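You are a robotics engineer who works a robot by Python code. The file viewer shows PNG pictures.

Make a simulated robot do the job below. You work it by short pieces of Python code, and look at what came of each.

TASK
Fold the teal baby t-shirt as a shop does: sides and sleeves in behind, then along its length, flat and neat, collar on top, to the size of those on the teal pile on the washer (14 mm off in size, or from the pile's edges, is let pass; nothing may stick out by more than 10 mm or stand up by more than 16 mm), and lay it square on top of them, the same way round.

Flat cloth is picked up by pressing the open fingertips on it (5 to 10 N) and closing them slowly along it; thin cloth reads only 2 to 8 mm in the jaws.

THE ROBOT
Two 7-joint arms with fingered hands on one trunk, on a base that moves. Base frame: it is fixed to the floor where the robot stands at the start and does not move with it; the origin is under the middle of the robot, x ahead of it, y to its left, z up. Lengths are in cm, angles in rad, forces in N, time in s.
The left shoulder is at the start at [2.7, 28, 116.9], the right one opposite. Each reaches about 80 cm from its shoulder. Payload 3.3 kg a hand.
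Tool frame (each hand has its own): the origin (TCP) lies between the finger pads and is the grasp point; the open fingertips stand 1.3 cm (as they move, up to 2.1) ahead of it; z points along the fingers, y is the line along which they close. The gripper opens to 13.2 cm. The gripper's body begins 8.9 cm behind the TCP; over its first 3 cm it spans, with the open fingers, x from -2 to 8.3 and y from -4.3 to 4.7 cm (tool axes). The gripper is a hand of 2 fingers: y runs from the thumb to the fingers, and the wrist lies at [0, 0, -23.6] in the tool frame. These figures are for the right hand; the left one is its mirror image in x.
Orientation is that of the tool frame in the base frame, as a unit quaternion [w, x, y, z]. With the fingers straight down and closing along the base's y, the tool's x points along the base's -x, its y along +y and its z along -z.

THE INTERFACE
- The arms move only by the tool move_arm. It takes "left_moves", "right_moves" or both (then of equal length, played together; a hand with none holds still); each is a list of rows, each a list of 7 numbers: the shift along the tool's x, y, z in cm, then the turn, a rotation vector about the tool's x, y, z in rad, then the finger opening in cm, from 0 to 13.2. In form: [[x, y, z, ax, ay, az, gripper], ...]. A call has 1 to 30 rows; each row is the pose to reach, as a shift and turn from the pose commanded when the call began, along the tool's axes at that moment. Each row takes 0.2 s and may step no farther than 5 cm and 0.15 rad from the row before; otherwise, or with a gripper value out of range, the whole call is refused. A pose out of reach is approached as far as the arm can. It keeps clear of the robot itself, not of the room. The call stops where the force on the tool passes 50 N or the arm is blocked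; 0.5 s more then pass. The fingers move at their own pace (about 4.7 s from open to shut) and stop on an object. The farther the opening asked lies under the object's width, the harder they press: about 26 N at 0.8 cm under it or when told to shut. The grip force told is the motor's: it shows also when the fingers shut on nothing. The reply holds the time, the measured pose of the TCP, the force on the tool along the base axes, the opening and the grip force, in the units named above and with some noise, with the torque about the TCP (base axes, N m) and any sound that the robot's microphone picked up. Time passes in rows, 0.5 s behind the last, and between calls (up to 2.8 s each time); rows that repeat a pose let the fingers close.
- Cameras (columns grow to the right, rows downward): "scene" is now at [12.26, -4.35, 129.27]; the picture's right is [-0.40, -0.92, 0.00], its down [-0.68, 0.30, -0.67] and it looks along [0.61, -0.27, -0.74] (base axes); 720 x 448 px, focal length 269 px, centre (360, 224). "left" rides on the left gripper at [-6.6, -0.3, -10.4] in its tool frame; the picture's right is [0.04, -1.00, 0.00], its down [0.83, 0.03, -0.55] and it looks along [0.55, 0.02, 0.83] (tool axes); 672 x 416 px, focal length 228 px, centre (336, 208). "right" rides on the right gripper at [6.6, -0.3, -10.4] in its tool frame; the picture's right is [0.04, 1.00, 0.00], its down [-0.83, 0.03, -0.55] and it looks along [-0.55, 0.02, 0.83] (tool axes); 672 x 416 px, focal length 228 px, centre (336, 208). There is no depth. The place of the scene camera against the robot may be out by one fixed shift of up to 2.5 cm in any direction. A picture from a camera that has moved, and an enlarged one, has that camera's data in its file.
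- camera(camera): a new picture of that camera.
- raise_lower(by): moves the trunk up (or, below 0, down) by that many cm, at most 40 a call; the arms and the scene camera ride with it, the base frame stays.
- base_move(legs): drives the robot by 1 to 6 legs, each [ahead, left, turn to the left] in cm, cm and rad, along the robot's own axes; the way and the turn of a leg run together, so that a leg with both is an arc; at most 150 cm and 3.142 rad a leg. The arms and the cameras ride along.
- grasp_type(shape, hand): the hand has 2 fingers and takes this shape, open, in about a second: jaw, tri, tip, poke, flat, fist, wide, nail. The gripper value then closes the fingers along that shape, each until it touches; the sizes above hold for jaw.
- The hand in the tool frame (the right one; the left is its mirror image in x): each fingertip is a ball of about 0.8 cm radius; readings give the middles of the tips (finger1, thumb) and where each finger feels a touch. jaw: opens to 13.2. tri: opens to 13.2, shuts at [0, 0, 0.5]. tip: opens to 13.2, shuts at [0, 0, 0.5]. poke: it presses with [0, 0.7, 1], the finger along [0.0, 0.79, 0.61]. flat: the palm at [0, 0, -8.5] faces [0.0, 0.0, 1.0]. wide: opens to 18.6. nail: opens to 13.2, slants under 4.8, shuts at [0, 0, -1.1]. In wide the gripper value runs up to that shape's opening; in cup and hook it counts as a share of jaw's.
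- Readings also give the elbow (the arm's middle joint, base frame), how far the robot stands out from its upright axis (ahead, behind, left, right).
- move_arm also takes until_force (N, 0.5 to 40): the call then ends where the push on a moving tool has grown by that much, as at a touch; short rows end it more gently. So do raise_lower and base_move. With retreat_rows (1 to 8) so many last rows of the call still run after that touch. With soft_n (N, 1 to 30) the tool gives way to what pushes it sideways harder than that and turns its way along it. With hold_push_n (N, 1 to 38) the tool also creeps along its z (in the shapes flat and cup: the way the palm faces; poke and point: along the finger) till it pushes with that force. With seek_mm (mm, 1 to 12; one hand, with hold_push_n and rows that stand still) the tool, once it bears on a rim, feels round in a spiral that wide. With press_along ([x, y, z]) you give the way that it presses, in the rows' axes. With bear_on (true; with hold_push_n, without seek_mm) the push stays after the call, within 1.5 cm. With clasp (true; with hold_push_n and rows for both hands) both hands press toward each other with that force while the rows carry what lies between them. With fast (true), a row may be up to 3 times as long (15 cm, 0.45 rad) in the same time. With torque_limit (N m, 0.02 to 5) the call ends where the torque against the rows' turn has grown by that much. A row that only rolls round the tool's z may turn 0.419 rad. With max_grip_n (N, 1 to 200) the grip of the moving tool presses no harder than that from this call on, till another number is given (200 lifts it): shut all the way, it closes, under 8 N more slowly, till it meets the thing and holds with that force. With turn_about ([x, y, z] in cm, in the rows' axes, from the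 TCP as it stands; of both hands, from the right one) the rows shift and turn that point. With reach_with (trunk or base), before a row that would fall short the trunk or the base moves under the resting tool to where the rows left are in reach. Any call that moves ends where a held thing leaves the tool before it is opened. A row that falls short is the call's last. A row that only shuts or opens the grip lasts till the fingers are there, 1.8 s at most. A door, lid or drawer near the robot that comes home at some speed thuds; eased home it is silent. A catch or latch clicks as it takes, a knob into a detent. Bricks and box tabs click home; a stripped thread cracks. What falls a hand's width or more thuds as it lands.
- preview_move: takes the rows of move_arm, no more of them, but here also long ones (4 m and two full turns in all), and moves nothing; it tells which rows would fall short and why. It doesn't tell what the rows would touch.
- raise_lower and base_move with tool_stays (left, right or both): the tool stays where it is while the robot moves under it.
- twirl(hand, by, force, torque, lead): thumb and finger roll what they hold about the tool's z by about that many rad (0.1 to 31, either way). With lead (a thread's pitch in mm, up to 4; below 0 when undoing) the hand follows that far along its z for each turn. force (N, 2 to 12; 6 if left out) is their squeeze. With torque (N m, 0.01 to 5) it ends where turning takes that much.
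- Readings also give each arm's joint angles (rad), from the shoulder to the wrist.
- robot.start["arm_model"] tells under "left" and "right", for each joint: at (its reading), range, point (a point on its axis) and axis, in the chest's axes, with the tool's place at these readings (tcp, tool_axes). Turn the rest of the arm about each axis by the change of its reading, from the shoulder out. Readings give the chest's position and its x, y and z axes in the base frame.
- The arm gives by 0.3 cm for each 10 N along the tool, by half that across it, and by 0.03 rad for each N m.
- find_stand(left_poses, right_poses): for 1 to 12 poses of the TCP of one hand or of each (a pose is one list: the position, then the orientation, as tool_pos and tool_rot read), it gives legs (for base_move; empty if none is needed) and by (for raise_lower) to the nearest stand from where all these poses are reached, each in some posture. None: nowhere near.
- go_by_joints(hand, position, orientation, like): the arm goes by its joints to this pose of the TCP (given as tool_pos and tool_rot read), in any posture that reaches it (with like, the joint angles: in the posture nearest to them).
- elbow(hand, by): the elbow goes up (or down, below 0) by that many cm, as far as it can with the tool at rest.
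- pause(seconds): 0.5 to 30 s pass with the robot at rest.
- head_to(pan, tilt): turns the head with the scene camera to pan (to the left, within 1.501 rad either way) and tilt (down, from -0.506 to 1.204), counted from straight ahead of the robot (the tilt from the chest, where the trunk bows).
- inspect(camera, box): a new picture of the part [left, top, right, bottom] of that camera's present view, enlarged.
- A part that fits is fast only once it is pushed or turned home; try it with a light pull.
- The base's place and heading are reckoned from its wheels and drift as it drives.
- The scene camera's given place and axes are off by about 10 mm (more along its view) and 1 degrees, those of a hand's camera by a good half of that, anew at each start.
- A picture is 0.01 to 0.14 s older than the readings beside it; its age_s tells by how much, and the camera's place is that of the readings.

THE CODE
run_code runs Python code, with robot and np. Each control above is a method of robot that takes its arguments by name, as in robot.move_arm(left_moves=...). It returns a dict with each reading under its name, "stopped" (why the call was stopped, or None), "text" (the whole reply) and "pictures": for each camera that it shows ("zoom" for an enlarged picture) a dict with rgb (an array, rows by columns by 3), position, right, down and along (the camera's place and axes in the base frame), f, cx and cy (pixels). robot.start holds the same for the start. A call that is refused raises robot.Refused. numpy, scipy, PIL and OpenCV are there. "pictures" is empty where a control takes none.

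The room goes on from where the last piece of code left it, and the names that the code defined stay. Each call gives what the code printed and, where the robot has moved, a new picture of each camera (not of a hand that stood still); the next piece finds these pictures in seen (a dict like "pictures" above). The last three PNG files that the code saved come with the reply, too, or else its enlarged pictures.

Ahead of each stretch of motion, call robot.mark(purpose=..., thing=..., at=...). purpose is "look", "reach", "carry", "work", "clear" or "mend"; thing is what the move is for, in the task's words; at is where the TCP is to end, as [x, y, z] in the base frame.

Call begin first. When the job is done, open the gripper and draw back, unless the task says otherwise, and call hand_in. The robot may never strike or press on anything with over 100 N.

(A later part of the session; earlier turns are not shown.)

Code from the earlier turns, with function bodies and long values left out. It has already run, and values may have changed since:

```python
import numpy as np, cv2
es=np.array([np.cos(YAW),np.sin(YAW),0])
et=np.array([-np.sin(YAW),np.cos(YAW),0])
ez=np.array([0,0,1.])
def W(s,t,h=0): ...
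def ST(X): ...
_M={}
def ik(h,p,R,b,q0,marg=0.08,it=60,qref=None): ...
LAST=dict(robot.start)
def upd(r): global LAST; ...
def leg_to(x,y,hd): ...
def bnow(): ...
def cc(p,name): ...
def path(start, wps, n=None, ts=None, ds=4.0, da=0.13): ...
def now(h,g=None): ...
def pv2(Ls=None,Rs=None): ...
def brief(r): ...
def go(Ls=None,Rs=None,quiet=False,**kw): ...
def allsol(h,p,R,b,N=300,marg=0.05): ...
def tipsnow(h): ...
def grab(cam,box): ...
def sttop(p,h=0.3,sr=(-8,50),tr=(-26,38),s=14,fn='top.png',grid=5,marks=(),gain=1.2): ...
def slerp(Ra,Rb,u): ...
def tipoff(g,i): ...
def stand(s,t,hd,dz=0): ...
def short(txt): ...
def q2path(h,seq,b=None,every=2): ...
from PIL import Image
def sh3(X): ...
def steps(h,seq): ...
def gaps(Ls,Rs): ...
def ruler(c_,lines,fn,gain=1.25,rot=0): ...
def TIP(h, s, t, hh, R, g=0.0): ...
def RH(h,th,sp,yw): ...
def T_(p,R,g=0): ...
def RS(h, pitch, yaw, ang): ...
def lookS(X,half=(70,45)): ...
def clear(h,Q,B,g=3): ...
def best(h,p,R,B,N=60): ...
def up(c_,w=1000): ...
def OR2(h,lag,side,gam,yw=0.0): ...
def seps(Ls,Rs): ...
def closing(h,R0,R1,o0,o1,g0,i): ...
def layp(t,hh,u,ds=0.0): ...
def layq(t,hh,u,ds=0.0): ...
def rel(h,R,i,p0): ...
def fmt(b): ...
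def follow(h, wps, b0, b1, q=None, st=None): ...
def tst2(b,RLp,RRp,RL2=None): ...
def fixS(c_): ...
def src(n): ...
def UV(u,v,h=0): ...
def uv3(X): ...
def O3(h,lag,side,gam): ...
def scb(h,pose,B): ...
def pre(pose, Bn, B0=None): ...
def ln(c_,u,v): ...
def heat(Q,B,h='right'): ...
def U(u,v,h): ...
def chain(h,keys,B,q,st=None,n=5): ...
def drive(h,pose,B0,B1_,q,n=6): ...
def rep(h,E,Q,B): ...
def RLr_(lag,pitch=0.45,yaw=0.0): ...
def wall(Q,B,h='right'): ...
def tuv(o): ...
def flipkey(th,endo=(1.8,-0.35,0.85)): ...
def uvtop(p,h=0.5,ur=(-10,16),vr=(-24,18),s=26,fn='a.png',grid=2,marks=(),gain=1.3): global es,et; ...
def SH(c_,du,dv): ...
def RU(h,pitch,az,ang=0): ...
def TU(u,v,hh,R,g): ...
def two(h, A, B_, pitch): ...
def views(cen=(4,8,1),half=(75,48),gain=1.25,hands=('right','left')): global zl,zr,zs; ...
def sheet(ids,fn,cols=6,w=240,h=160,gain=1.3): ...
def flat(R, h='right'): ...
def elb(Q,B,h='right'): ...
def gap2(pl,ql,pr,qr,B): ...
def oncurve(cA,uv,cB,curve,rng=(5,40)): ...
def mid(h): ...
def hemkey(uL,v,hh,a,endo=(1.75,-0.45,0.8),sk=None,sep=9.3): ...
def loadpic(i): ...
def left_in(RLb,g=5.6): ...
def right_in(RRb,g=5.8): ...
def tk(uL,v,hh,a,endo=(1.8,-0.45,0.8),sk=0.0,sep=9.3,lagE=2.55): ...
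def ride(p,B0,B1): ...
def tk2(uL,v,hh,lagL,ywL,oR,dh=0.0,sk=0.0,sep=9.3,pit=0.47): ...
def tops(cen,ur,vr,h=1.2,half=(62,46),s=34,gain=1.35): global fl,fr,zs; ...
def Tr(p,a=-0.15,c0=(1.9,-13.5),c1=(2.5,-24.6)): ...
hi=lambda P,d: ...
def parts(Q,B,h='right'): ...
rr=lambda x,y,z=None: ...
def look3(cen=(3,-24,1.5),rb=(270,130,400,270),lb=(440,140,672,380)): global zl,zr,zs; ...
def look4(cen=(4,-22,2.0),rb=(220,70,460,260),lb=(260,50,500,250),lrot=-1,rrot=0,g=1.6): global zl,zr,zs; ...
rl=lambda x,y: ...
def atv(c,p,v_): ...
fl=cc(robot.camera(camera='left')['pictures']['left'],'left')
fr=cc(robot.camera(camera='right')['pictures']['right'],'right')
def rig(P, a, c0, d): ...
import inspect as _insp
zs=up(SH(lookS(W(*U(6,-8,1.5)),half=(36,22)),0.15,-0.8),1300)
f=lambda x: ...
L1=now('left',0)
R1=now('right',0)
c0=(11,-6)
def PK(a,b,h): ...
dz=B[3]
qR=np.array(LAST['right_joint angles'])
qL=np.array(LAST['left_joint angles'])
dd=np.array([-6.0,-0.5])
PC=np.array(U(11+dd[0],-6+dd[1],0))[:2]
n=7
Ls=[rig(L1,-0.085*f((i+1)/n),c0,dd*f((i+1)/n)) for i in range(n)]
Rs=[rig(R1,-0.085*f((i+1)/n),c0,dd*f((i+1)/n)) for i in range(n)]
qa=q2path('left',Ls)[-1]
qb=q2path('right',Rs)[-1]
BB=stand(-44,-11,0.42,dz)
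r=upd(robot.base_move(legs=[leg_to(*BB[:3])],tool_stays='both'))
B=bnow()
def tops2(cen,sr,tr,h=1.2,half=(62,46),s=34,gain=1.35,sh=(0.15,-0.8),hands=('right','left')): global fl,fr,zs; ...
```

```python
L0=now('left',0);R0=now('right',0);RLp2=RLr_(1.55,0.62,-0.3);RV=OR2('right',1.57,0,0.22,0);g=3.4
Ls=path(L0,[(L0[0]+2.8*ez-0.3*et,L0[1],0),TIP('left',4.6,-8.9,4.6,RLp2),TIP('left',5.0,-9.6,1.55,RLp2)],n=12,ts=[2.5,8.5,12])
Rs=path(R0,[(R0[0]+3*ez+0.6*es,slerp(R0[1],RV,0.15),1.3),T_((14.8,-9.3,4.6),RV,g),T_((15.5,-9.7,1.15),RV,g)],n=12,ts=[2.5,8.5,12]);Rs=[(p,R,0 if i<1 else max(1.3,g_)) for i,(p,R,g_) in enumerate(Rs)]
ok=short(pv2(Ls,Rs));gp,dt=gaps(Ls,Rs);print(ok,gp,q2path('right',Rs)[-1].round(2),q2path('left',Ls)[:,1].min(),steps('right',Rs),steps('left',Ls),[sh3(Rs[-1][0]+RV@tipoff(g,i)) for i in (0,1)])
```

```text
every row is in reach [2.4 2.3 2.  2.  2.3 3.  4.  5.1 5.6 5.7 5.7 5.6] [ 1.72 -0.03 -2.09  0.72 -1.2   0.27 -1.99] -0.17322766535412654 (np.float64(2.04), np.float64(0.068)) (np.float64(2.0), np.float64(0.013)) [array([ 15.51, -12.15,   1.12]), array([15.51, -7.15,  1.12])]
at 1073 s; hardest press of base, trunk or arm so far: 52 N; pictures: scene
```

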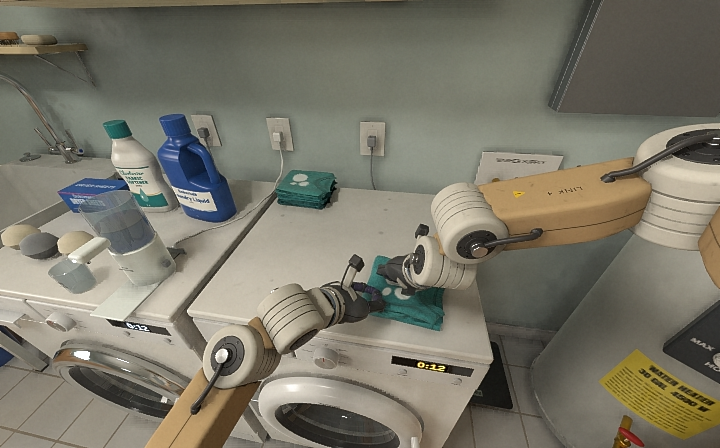

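```python
robot.mark(purpose='reach',thing='teal baby t-shirt (far side of the hem)',at=[float(x) for x in Rs[-1][0]])
r=go(Ls,Rs);print([sh3(t) for t in tipsnow('left')],[sh3(t) for t in tipsnow('right')])
tops2((6,-6,1),(-6,18),(-20,6),h=0.7)
```

```text
t=1077.0 stopped=None
L st=[ 4.63 -9.55] h=1.82 F=[2.1, 0.6, -1.1] w=0.00 g=17.8 q=[0.68, -0.13, -1.14, 1.51, 0.01, -1.09, 2.2] tips=[[0.0, 0.59, 0.46], [0.05, -0.51, 0.4]]
R st=[15.37 -9.74] h=1.67 F=[0.1, 0.1, 0.7] w=3.46 g=0.1 q=[1.74, -0.02, -2.07, 0.76, -1.22, 0.24, -1.97] tips=[[0.04, 2.53, 0.47], [0.02, -2.61, 0.48]]
left joints allow a turn about the tool's z of: [3.316, 0.0]
right joints allow a turn about the tool's z of: [5.585, -1.396]
hardest press of base, trunk or arm so far: 52 N
stops so far: 3
[array([ 5.17, -9.1 ,  1.57]), array([  4.75, -10.12,   1.54])] [array([ 15.51, -12.27,   1.21]), array([15.49, -7.13,  1.21])]
camR [19.28 -9.64 12.51]
camL [ 0.1  -8.08 13.24]
at 1077 s; hardest press of base, trunk or arm so far: 52 N; pictures: scene, right, left, s.png, r.png, l.png
```

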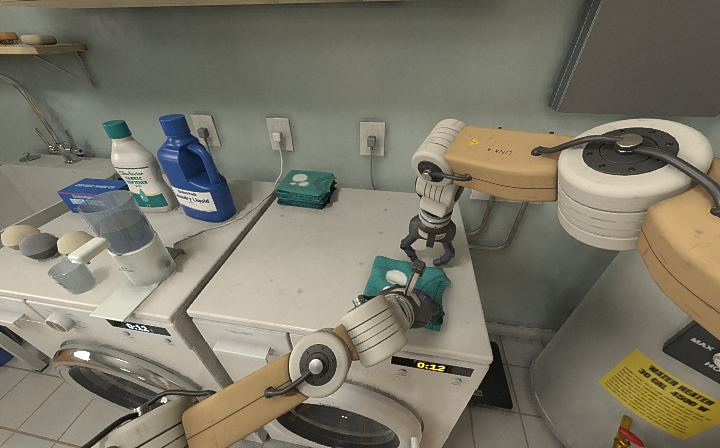

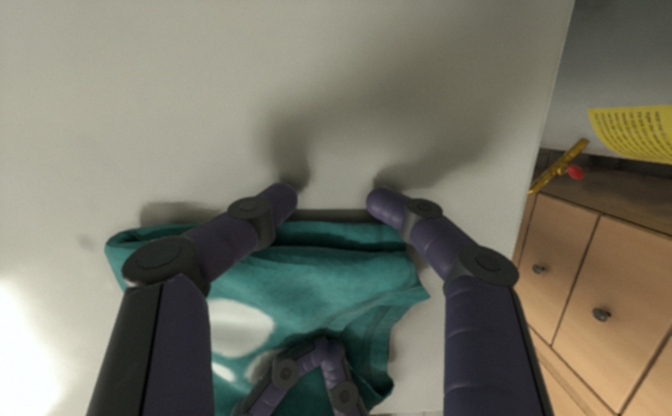

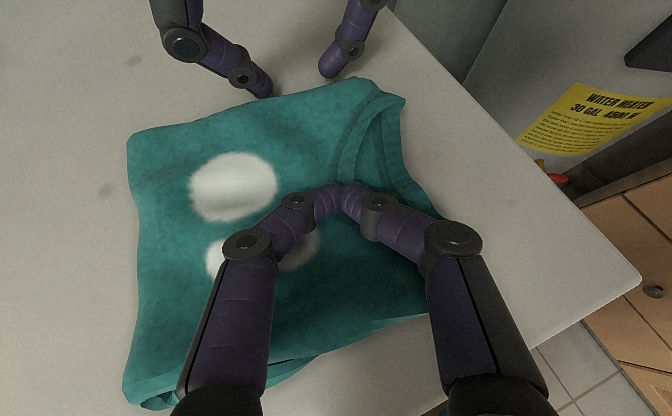

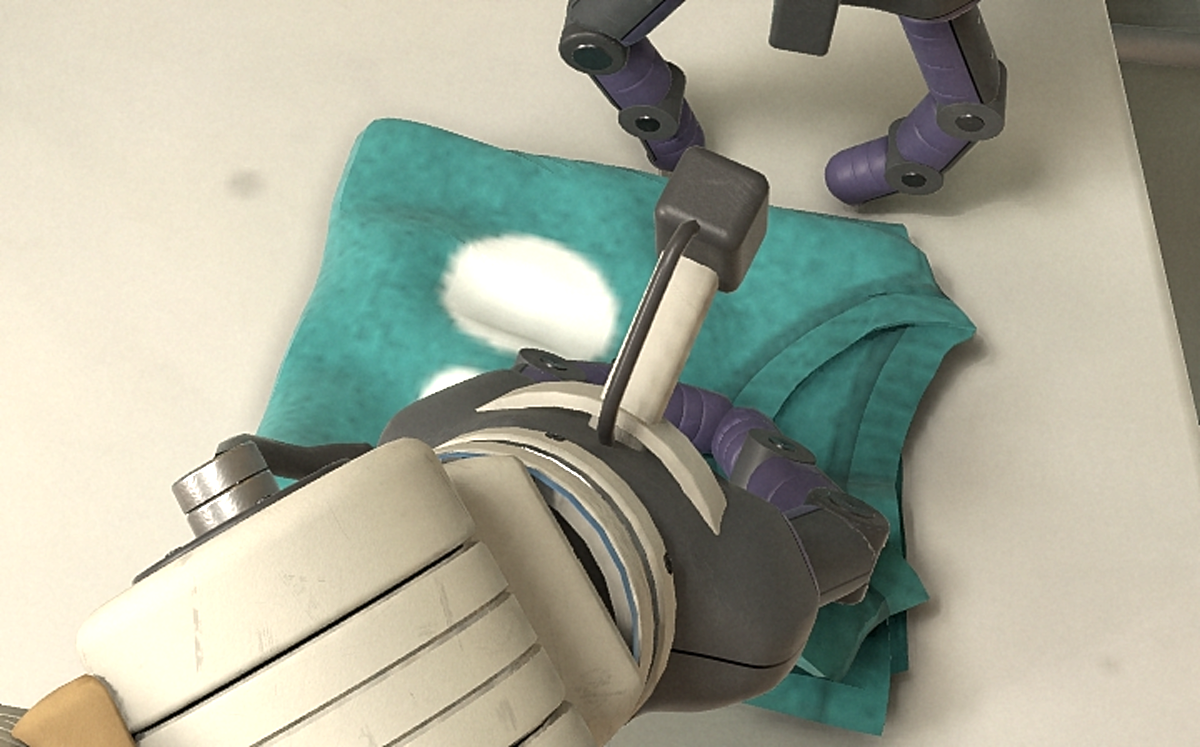

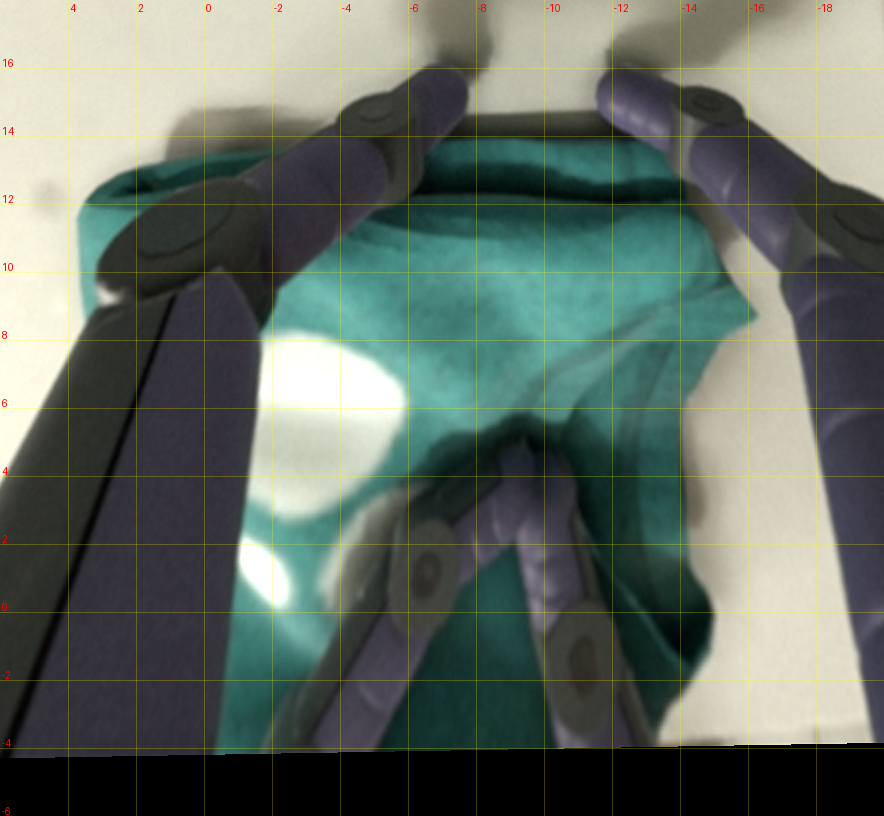

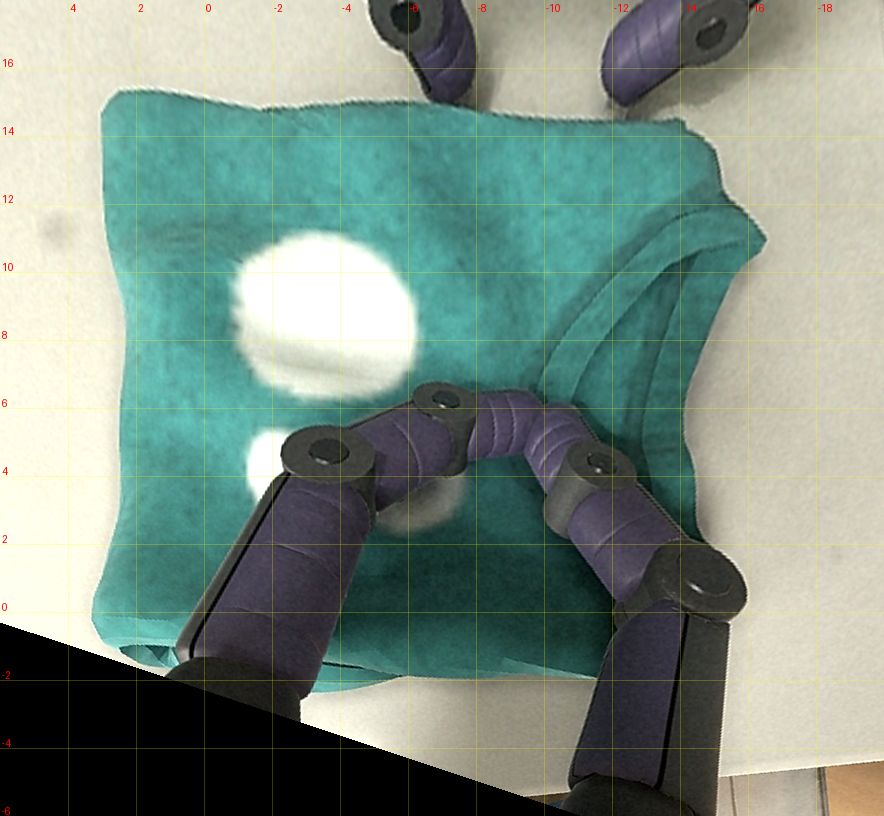

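```python
L0=now('left',0);L1=(L0[0]-0.2*ez,L0[1],0)
Rs=[T_((s_,-9.7,h_),RV,g) for s_,h_ in [(15.0,0.98),(14.6,1.0),(14.2,1.1),(13.8,1.25),(13.5,1.35),(13.2,1.4)]];Ls=[L1]*6
robot.mark(purpose='work',thing='teal baby t-shirt (tuck the far side in)',at=[float(x) for x in Rs[-1][0]])
r=go(Ls,Rs);print([sh3(t) for t in tipsnow('left')],[sh3(t) for t in tipsnow('right')])
zr=up(grab('right',[90,170,470,370]),1300);ruler(zr,[],'r.png',1.7,rot=2)
zs=up(SH(lookS(W(9,-7,1.5),half=(36,24)),0.15,-0.8),1200);ruler(zs,[],'s.png',1.5)
```

```text
t=1078.5 stopped=None
L st=[ 4.65 -9.6 ] h=1.67 F=[1.9, 1.3, 0.5] w=0.00 g=18.1 q=[0.68, -0.13, -1.14, 1.5, 0.02, -1.08, 2.2] tips=[[0.0, 0.59, 0.46], [0.05, -0.51, 0.4]]
R st=[13.04 -9.71] h=1.83 F=[0.2, 0.1, 0.4] w=3.46 g=0.1 q=[1.76, 0.06, -1.98, 0.98, -1.25, 0.14, -1.86] tips=[[0.04, 2.53, 0.47], [0.02, -2.61, 0.48]]
left joints allow a turn about the tool's z of: [3.316, 0.0]
right joints allow a turn about the tool's z of: [5.061, -1.396]
hardest press of base, trunk or arm so far: 52 N
stops so far: 3
[array([ 5.19, -9.15,  1.41]), array([  4.78, -10.18,   1.39])] [array([ 13.19, -12.24,   1.37]), array([13.17, -7.1 ,  1.37])]
at 1079 s; hardest press of base, trunk or arm so far: 52 N; pictures: scene, right, r.png, s.png
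```

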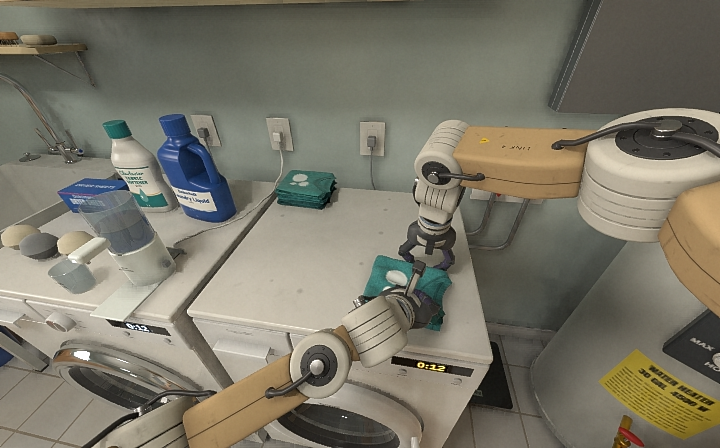

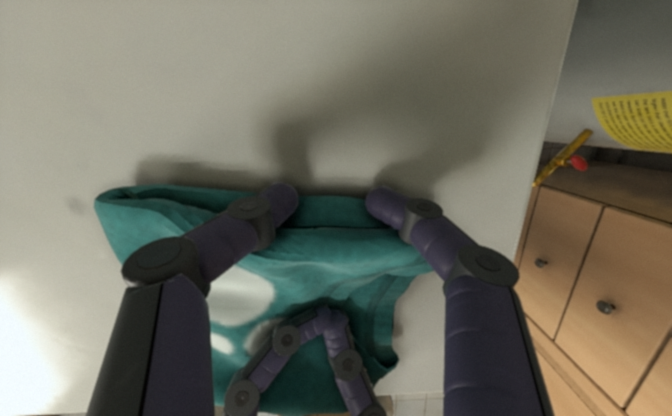

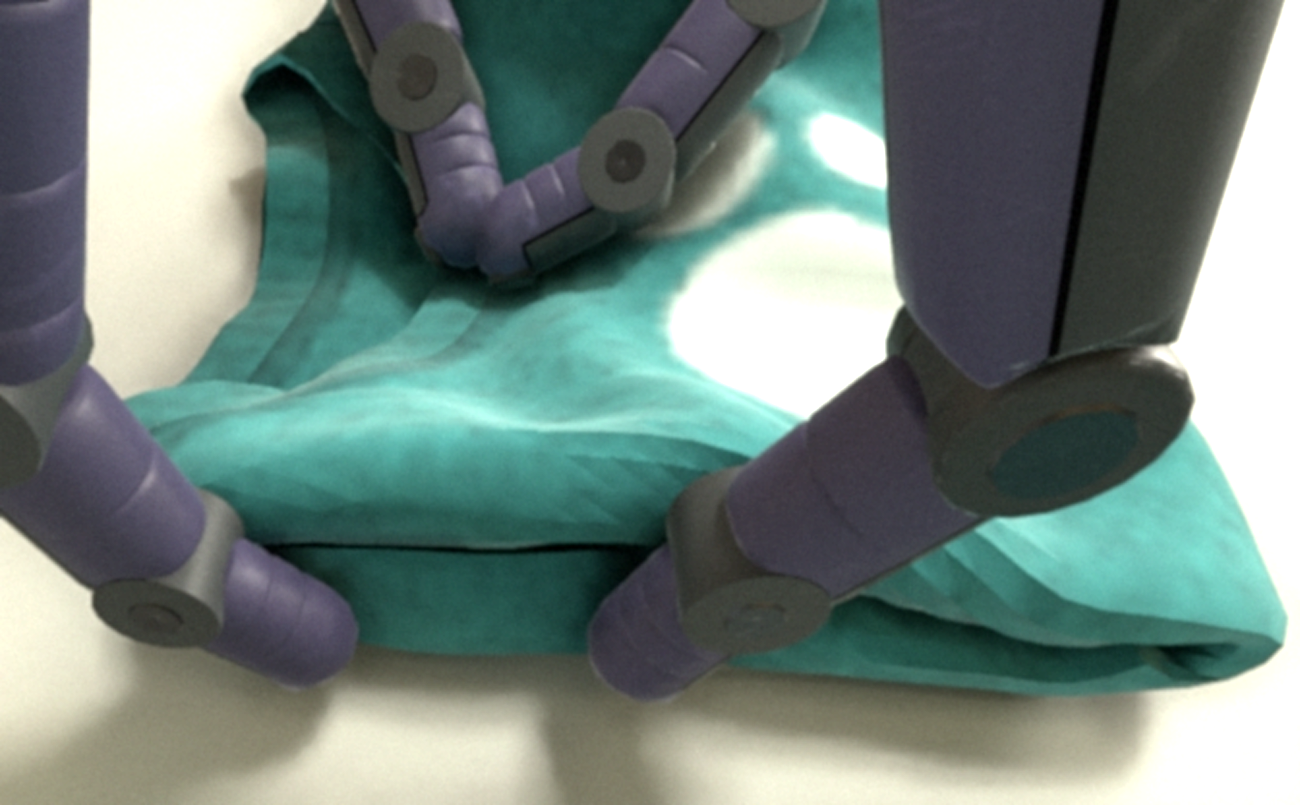

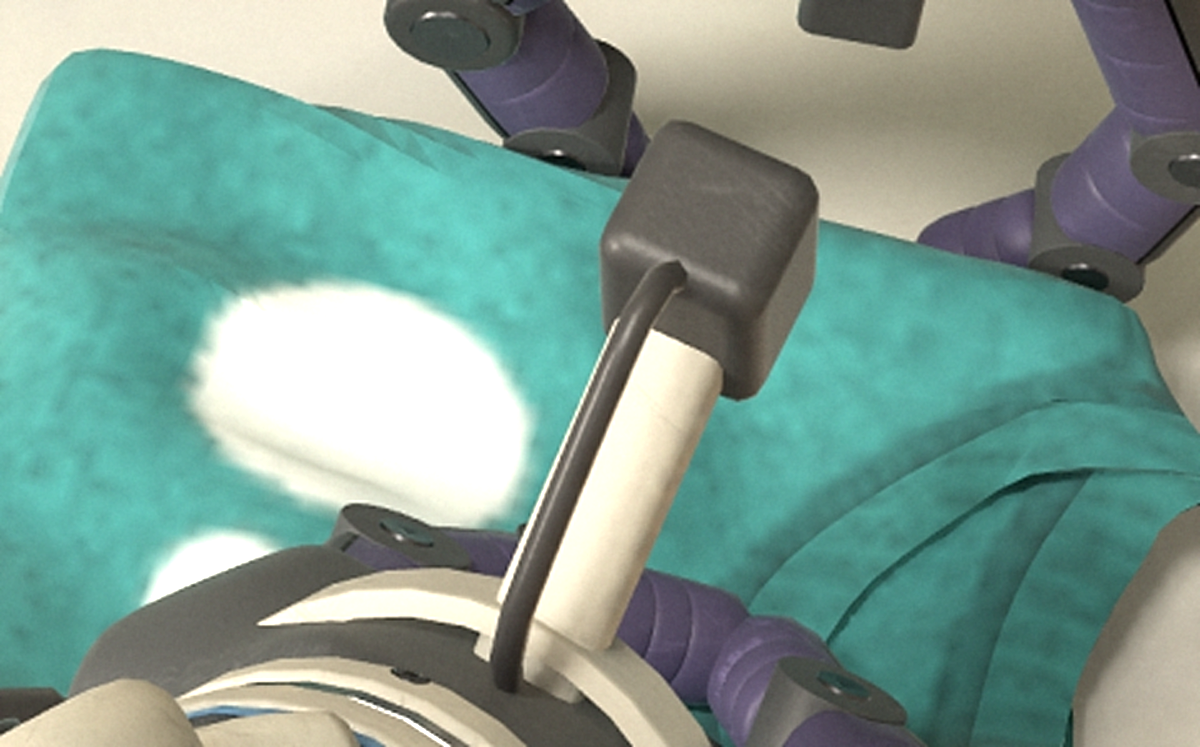

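```python
Rs=[T_((s_,-9.7,h_),RV,g) for s_,h_ in [(13.5,1.42),(14.1,1.5),(14.8,1.9),(15.2,2.8)]]
robot.mark(purpose='clear',thing='teal baby t-shirt (far side)',at=[float(x) for x in Rs[-1][0]])
r=go(None,Rs)
tops2((6,-6,1),(-6,18),(-20,6),h=0.8)
zr=up(grab('right',[90,170,470,370]),1300);ruler(zr,[],'s.png',1.7,rot=2)
```

```text
t=1079.7 stopped=None
L st=[ 4.64 -9.58] h=1.66 F=[2.1, 1.1, 0.6] w=0.00 g=18.0 q=[0.68, -0.13, -1.14, 1.5, 0.02, -1.08, 2.2] tips=[[0.0, 0.59, 0.46], [0.05, -0.51, 0.4]]
R st=[15.17 -9.69] h=3.26 F=[-0.1, 0.4, 0.3] w=3.46 g=0.0 q=[1.77, -0.02, -2.06, 0.74, -1.25, 0.28, -1.99] tips=[[0.04, 2.53, 0.47], [0.02, -2.61, 0.48]]
right joints allow a turn about the tool's z of: [5.585, -1.396]
hardest press of base, trunk or arm so far: 52 N
stops so far: 3
camR [19.18 -9.56 14.04]
camL [ 0.11 -8.11 13.07]
at 1080 s; hardest press of base, trunk or arm so far: 52 N; pictures: scene, right, r.png, l.png, s.png
```

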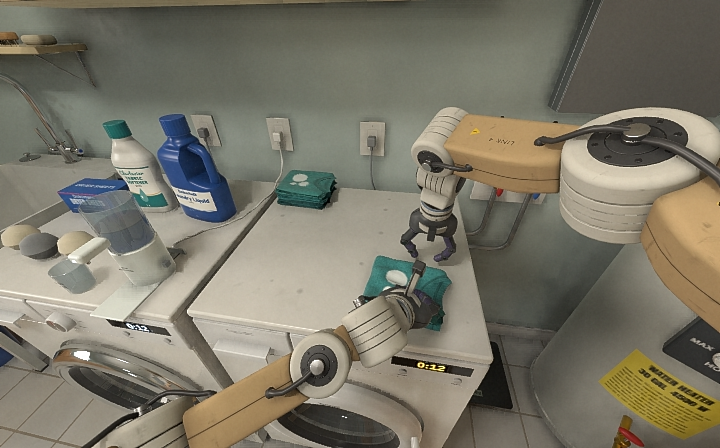

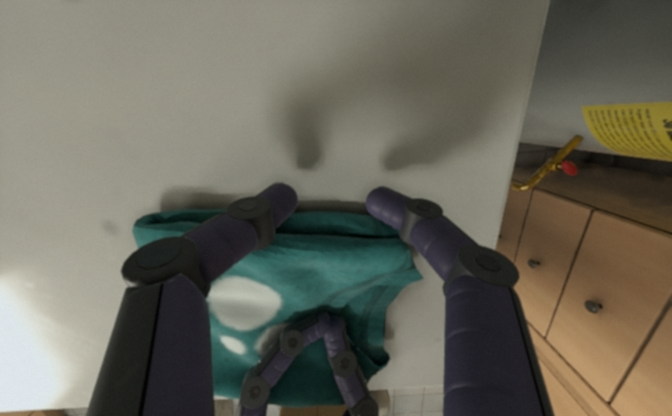

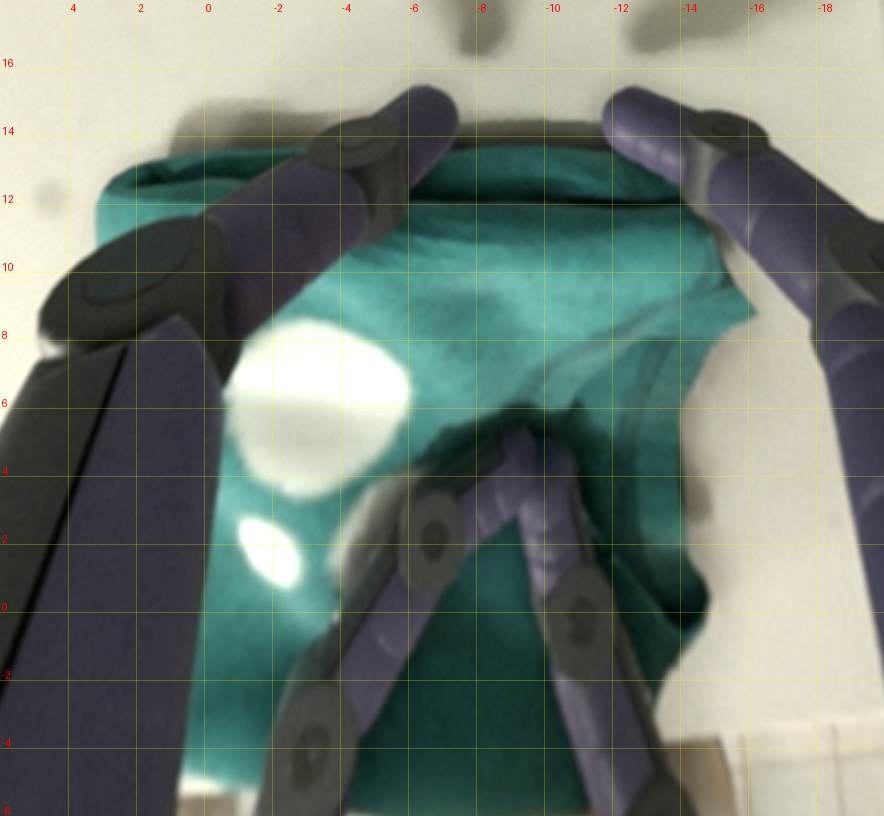

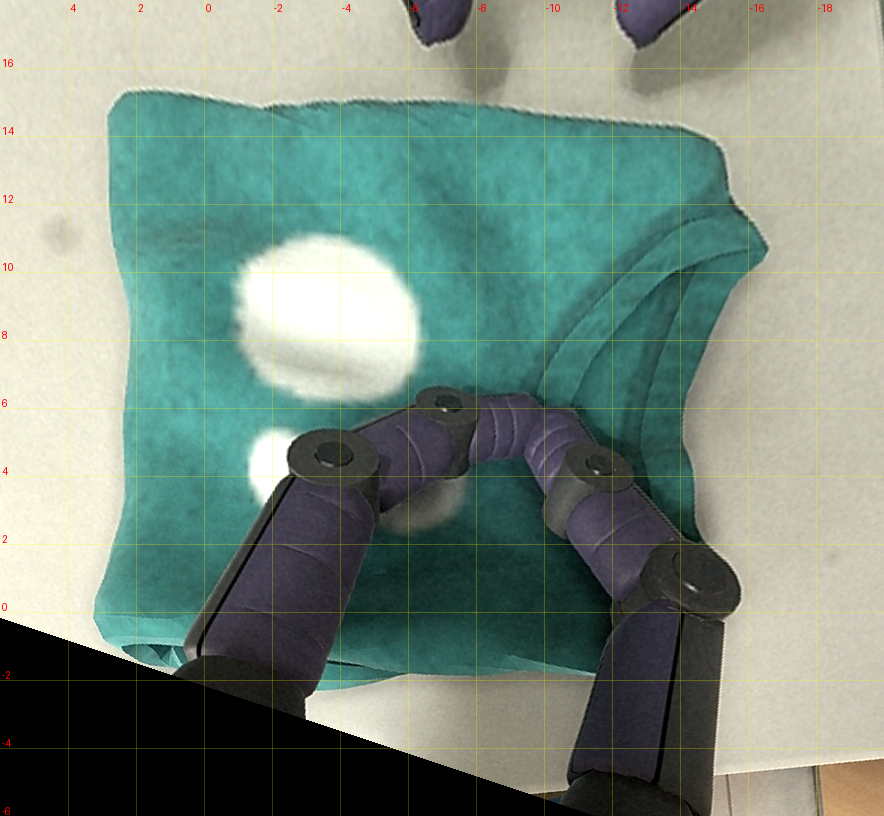

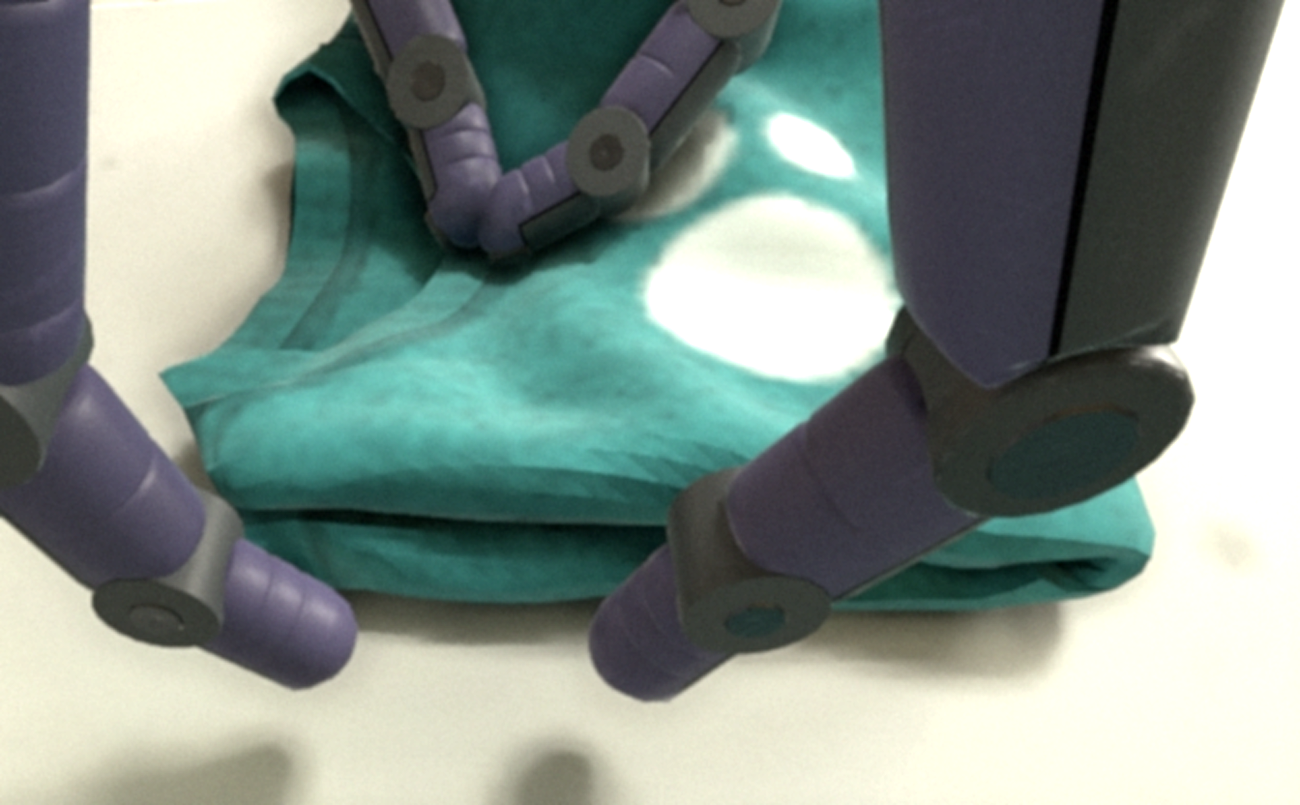

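```python
sheet([607,625,626,634,636,655,658,662,666,675,681,685],'a.png',cols=4,w=420,h=300)
```

```text
at 1080 s; hardest press of base, trunk or arm so far: 52 N; pictures: a.png
```

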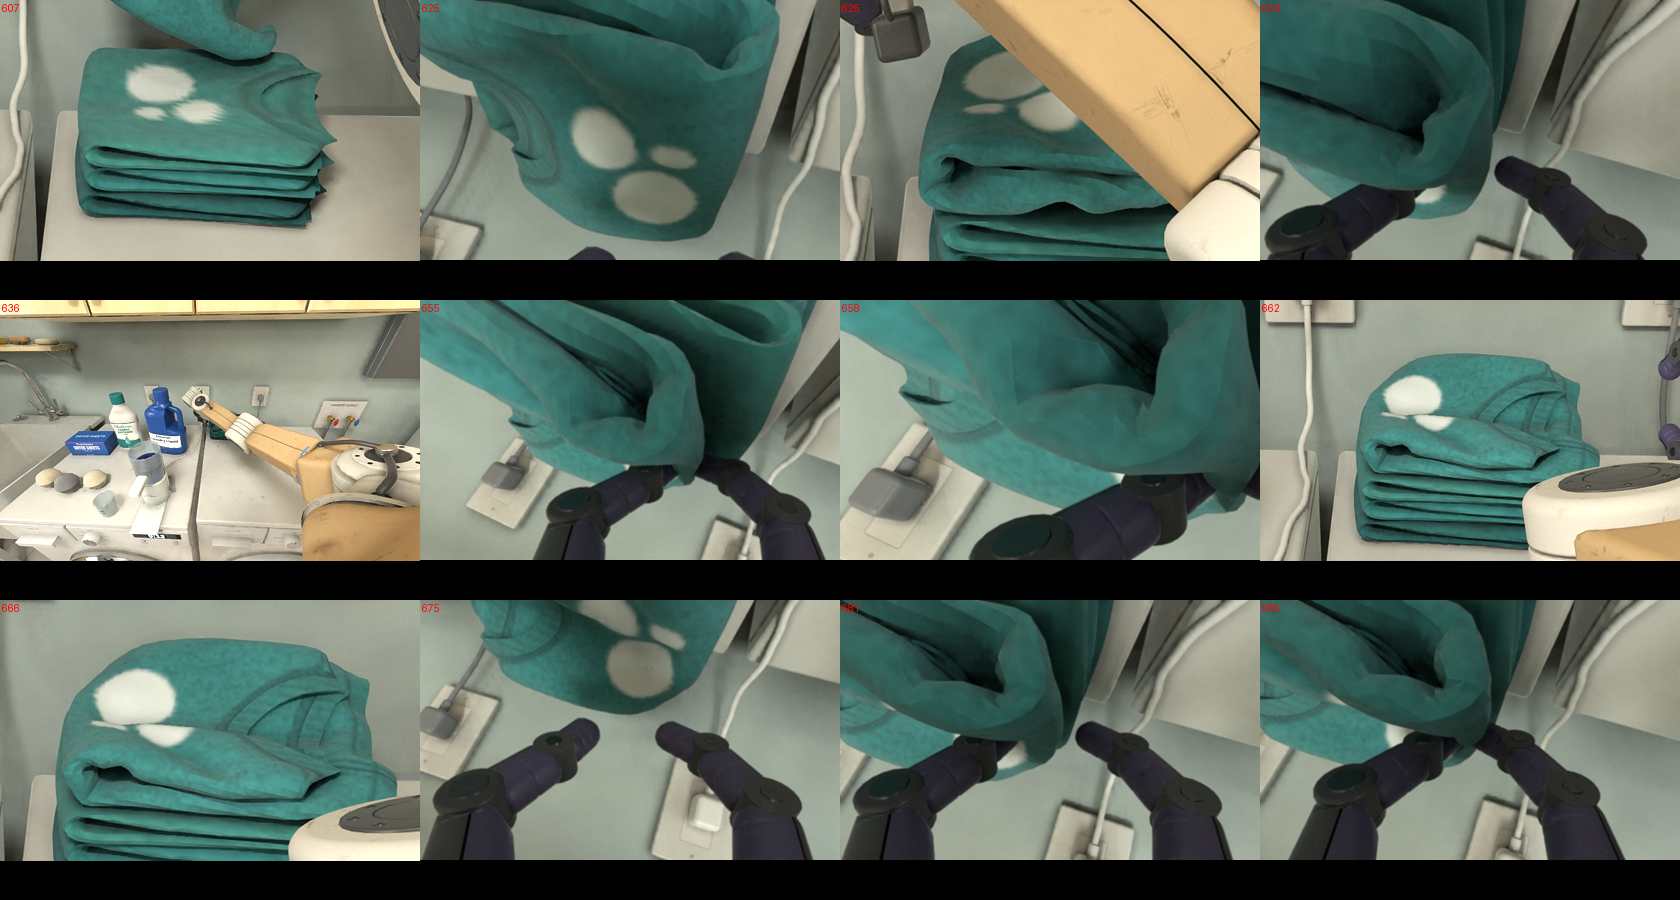

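```python
print(_M['right'][5].round(2).tolist());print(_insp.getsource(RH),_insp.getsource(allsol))
B=bnow();BC=stand(-43.7,24.6,0.987,B[3]);qR=np.array(LAST['right_joint angles'])
for nm,p in (('launch',(39,14.5,1.3)),('lift',(39,19,9)),('end',(39,36,7.5)),('farpat',(45,33,7.5)),('farpat2',(45,22,7.5))):
    for pit in (0.6,0.75,0.9):
        R=RS('right',pit,0,0);P=T_(p,R,0);q,e,_=ik('right',P[0],R,BC,qR,marg=0.03,it=200)
        print(nm,pit,q.round(2),round(e,2),'|',best('right',P[0],R,BC))
```

```text
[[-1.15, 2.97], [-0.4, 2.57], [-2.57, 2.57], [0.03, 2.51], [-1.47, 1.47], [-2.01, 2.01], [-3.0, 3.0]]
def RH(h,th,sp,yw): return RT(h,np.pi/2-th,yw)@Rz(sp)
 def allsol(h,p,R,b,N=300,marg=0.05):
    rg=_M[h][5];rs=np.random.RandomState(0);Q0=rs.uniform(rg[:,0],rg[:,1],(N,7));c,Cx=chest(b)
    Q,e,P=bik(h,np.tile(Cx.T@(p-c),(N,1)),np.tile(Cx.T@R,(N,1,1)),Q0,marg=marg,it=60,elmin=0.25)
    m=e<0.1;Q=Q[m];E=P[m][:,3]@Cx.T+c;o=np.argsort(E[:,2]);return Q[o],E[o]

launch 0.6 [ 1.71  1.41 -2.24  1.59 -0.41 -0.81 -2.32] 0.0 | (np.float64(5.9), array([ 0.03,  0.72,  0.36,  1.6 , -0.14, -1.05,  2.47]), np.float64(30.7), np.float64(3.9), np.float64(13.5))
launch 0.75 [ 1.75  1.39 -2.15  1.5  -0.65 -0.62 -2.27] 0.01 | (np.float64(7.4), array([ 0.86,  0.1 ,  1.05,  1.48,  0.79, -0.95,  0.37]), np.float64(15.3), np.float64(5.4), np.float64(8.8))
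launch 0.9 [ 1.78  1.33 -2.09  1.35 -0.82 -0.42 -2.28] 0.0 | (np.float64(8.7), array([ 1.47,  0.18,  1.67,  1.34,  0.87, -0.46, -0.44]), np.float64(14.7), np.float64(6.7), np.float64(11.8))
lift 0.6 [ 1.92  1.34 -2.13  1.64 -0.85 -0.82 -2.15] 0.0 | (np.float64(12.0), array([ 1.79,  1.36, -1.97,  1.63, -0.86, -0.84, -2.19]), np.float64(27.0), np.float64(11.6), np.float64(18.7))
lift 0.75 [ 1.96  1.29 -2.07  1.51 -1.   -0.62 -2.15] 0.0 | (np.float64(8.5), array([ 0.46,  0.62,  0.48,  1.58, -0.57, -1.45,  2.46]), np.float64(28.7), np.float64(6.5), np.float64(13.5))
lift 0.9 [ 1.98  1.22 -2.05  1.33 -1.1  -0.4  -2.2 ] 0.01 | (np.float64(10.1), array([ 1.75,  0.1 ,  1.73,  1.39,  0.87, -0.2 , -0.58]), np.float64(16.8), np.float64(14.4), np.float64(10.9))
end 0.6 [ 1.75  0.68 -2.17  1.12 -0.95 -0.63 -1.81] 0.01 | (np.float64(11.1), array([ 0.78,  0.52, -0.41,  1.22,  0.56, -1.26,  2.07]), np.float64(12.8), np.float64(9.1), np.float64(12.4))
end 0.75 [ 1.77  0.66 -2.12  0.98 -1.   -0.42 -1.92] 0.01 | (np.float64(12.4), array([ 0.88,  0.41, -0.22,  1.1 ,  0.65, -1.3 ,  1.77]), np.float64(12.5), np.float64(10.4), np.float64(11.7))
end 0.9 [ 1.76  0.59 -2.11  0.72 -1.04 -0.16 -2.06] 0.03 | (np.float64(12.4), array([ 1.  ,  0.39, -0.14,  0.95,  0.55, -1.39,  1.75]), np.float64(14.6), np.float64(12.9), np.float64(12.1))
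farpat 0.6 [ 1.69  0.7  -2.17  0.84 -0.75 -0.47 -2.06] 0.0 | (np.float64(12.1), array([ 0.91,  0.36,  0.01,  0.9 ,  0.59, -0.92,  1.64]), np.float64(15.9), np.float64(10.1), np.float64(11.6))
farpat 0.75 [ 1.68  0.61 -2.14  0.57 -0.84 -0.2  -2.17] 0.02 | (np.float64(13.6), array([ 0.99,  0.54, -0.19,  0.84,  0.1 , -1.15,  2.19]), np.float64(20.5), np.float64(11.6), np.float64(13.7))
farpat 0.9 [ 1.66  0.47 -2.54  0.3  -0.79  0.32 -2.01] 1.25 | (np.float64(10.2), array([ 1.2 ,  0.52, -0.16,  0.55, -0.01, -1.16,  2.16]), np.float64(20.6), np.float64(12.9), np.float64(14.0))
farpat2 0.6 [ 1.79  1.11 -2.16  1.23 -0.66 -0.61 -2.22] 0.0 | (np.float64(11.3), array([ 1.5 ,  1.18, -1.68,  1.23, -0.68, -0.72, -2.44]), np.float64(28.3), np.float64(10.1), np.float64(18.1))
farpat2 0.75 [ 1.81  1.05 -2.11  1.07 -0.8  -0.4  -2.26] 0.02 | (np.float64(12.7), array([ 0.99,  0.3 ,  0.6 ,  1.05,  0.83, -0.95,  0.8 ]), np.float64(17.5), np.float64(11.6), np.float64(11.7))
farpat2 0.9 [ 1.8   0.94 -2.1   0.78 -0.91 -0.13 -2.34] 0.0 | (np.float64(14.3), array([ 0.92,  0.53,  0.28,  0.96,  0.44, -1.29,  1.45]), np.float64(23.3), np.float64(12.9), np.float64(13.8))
at 1080 s; hardest press of base, trunk or arm so far: 52 N; pictures: none, as the robot has not moved
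```

```python
L0=now('left',0);R0=now('right');RP=RS('right',0.85,0,0);RLv=RLr_(1.57,0.4,-0.15)
Ls=path(L0,[(L0[0]+2.6*ez-0.6*es,L0[1],0),TIP('left',-1.5,-8.2,5.6,slerp(L0[1],RLv,0.5)),TIP('left',-6.0,-7.0,4.6,RLv)],n=11,ts=[2.5,7,11])
Rs=path(R0,[T_((13.0,-7.5,5.0),slerp(R0[1],RP,0.4),1.3),T_((9.2,-5.1,4.2),RP,0)],n=11,ts=[5,11]);Rs=[(p,R,0 if i>3 else max(1.3,g_)) for i,(p,R,g_) in enumerate(Rs)]
ok=short(pv2(Ls,Rs));gp,dt=gaps(Ls,Rs);QL=q2path('left',Ls);print(ok,gp,dt['left'].min(),q2path('right',Rs)[-1].round(2),QL[-1].round(2),QL[:,1].min(),steps('right',Rs),steps('left',Ls),clear('left',QL,bnow())[2].min())
```

```text
every row is in reach [5.  4.1 3.5 3.5 3.8 4.  3.7 3.3 2.8 2.3 1.8] 1.7 [ 1.78 -0.08 -1.99  1.49 -1.4  -0.46 -1.19] [ 1.48 -0.28 -2.47  1.94  1.06 -1.61  2.9 ] -0.27530319699909866 (np.float64(0.91), np.float64(0.051)) (np.float64(1.69), np.float64(0.034)) -3.4500888773583043
at 1080 s; hardest press of base, trunk or arm so far: 52 N; pictures: scene
```

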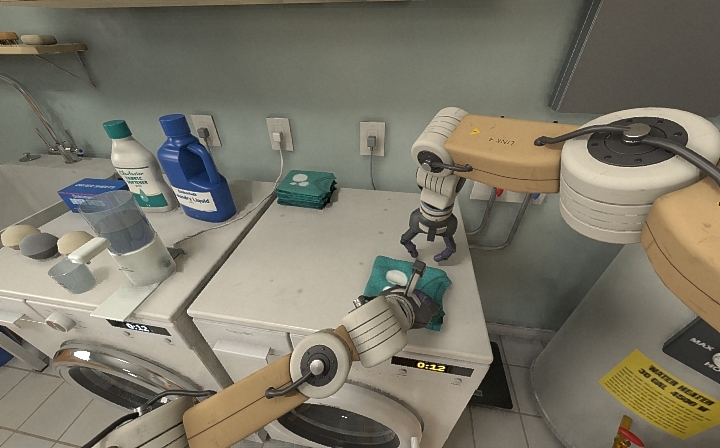

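```python
RLv=RLr_(1.57,0.42,-0.6)
Ls=path(L0,[(L0[0]+2.6*ez-0.6*es+0.4*et,L0[1],0),TIP('left',-0.5,-5.0,5.8,slerp(L0[1],RLv,0.5)),TIP('left',-4.5,-0.5,5.0,RLv)],n=11,ts=[2.5,7,11])
ok=short(pv2(Ls,Rs));gp,dt=gaps(Ls,Rs);QL=q2path('left',Ls);print(ok,gp,dt['left'].min(),QL[-1].round(2),QL[:,1].min(),steps('left',Ls),clear('left',QL,bnow())[2].round(1))
assert ok=='every row is in reach' and gp.min()>1.5 and clear('left',QL,bnow())[2].min()>-1
robot.mark(purpose='reach',thing='folded teal baby t-shirt',at=[float(x) for x in Rs[-1][0]])
r=go(Ls,Rs)
zs=up(SH(lookS(W(4,-7,1.5),half=(46,32)),0.15,-0.8),1200);ruler(zs,[],'s.png',1.4)
fl=cc(robot.camera(camera='left')['pictures']['left'],'left');fr=cc(robot.camera(camera='right')['pictures']['right'],'right');print(sh3(fl['position']),sh3(fr['position']))
```

```text
every row is in reach [5.  4.1 3.4 3.2 3.2 3.3 3.4 3.2 3.1 3.2 3.5] 1.7 [ 0.32  0.25 -0.6   2.06 -0.7  -0.76  2.3 ] -0.14184407028815413 (np.float64(1.8), np.float64(0.044)) [1.8 1.8 2.  2.4 2.8 3.1 3.4 3.8 4.5 5.3 6.3]
t=1083.3 stopped=None
L st=[-4.8  -0.29] h=5.15 F=[2.7, 0.7, -1.2] w=0.00 g=2.8 q=[0.3, 0.22, -0.56, 2.08, -0.76, -0.78, 2.31] tips=[[-0.06, 0.61, 0.51], [-0.06, -0.74, 0.44]]
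R st=[ 8.89 -5.13] h=4.43 F=[-0.2, 0.5, 0.7] w=0.00 g=3.1 q=[1.88, -0.13, -2.12, 1.52, -1.3, -0.36, -1.13] tips=[[-0.05, 0.53, 0.46], [-0.05, -0.87, 0.39]]
left joints allow a turn about the tool's z of: [5.76, -0.873]
right joints allow a turn about the tool's z of: [4.189, -1.571]
hardest press of base, trunk or arm so far: 52 N
stops so far: 3
[-10.35   3.77  15.43] [ 7.2  -5.   15.83]
at 1083 s; hardest press of base, trunk or arm so far: 52 N; pictures: scene, right, left, s.png
```

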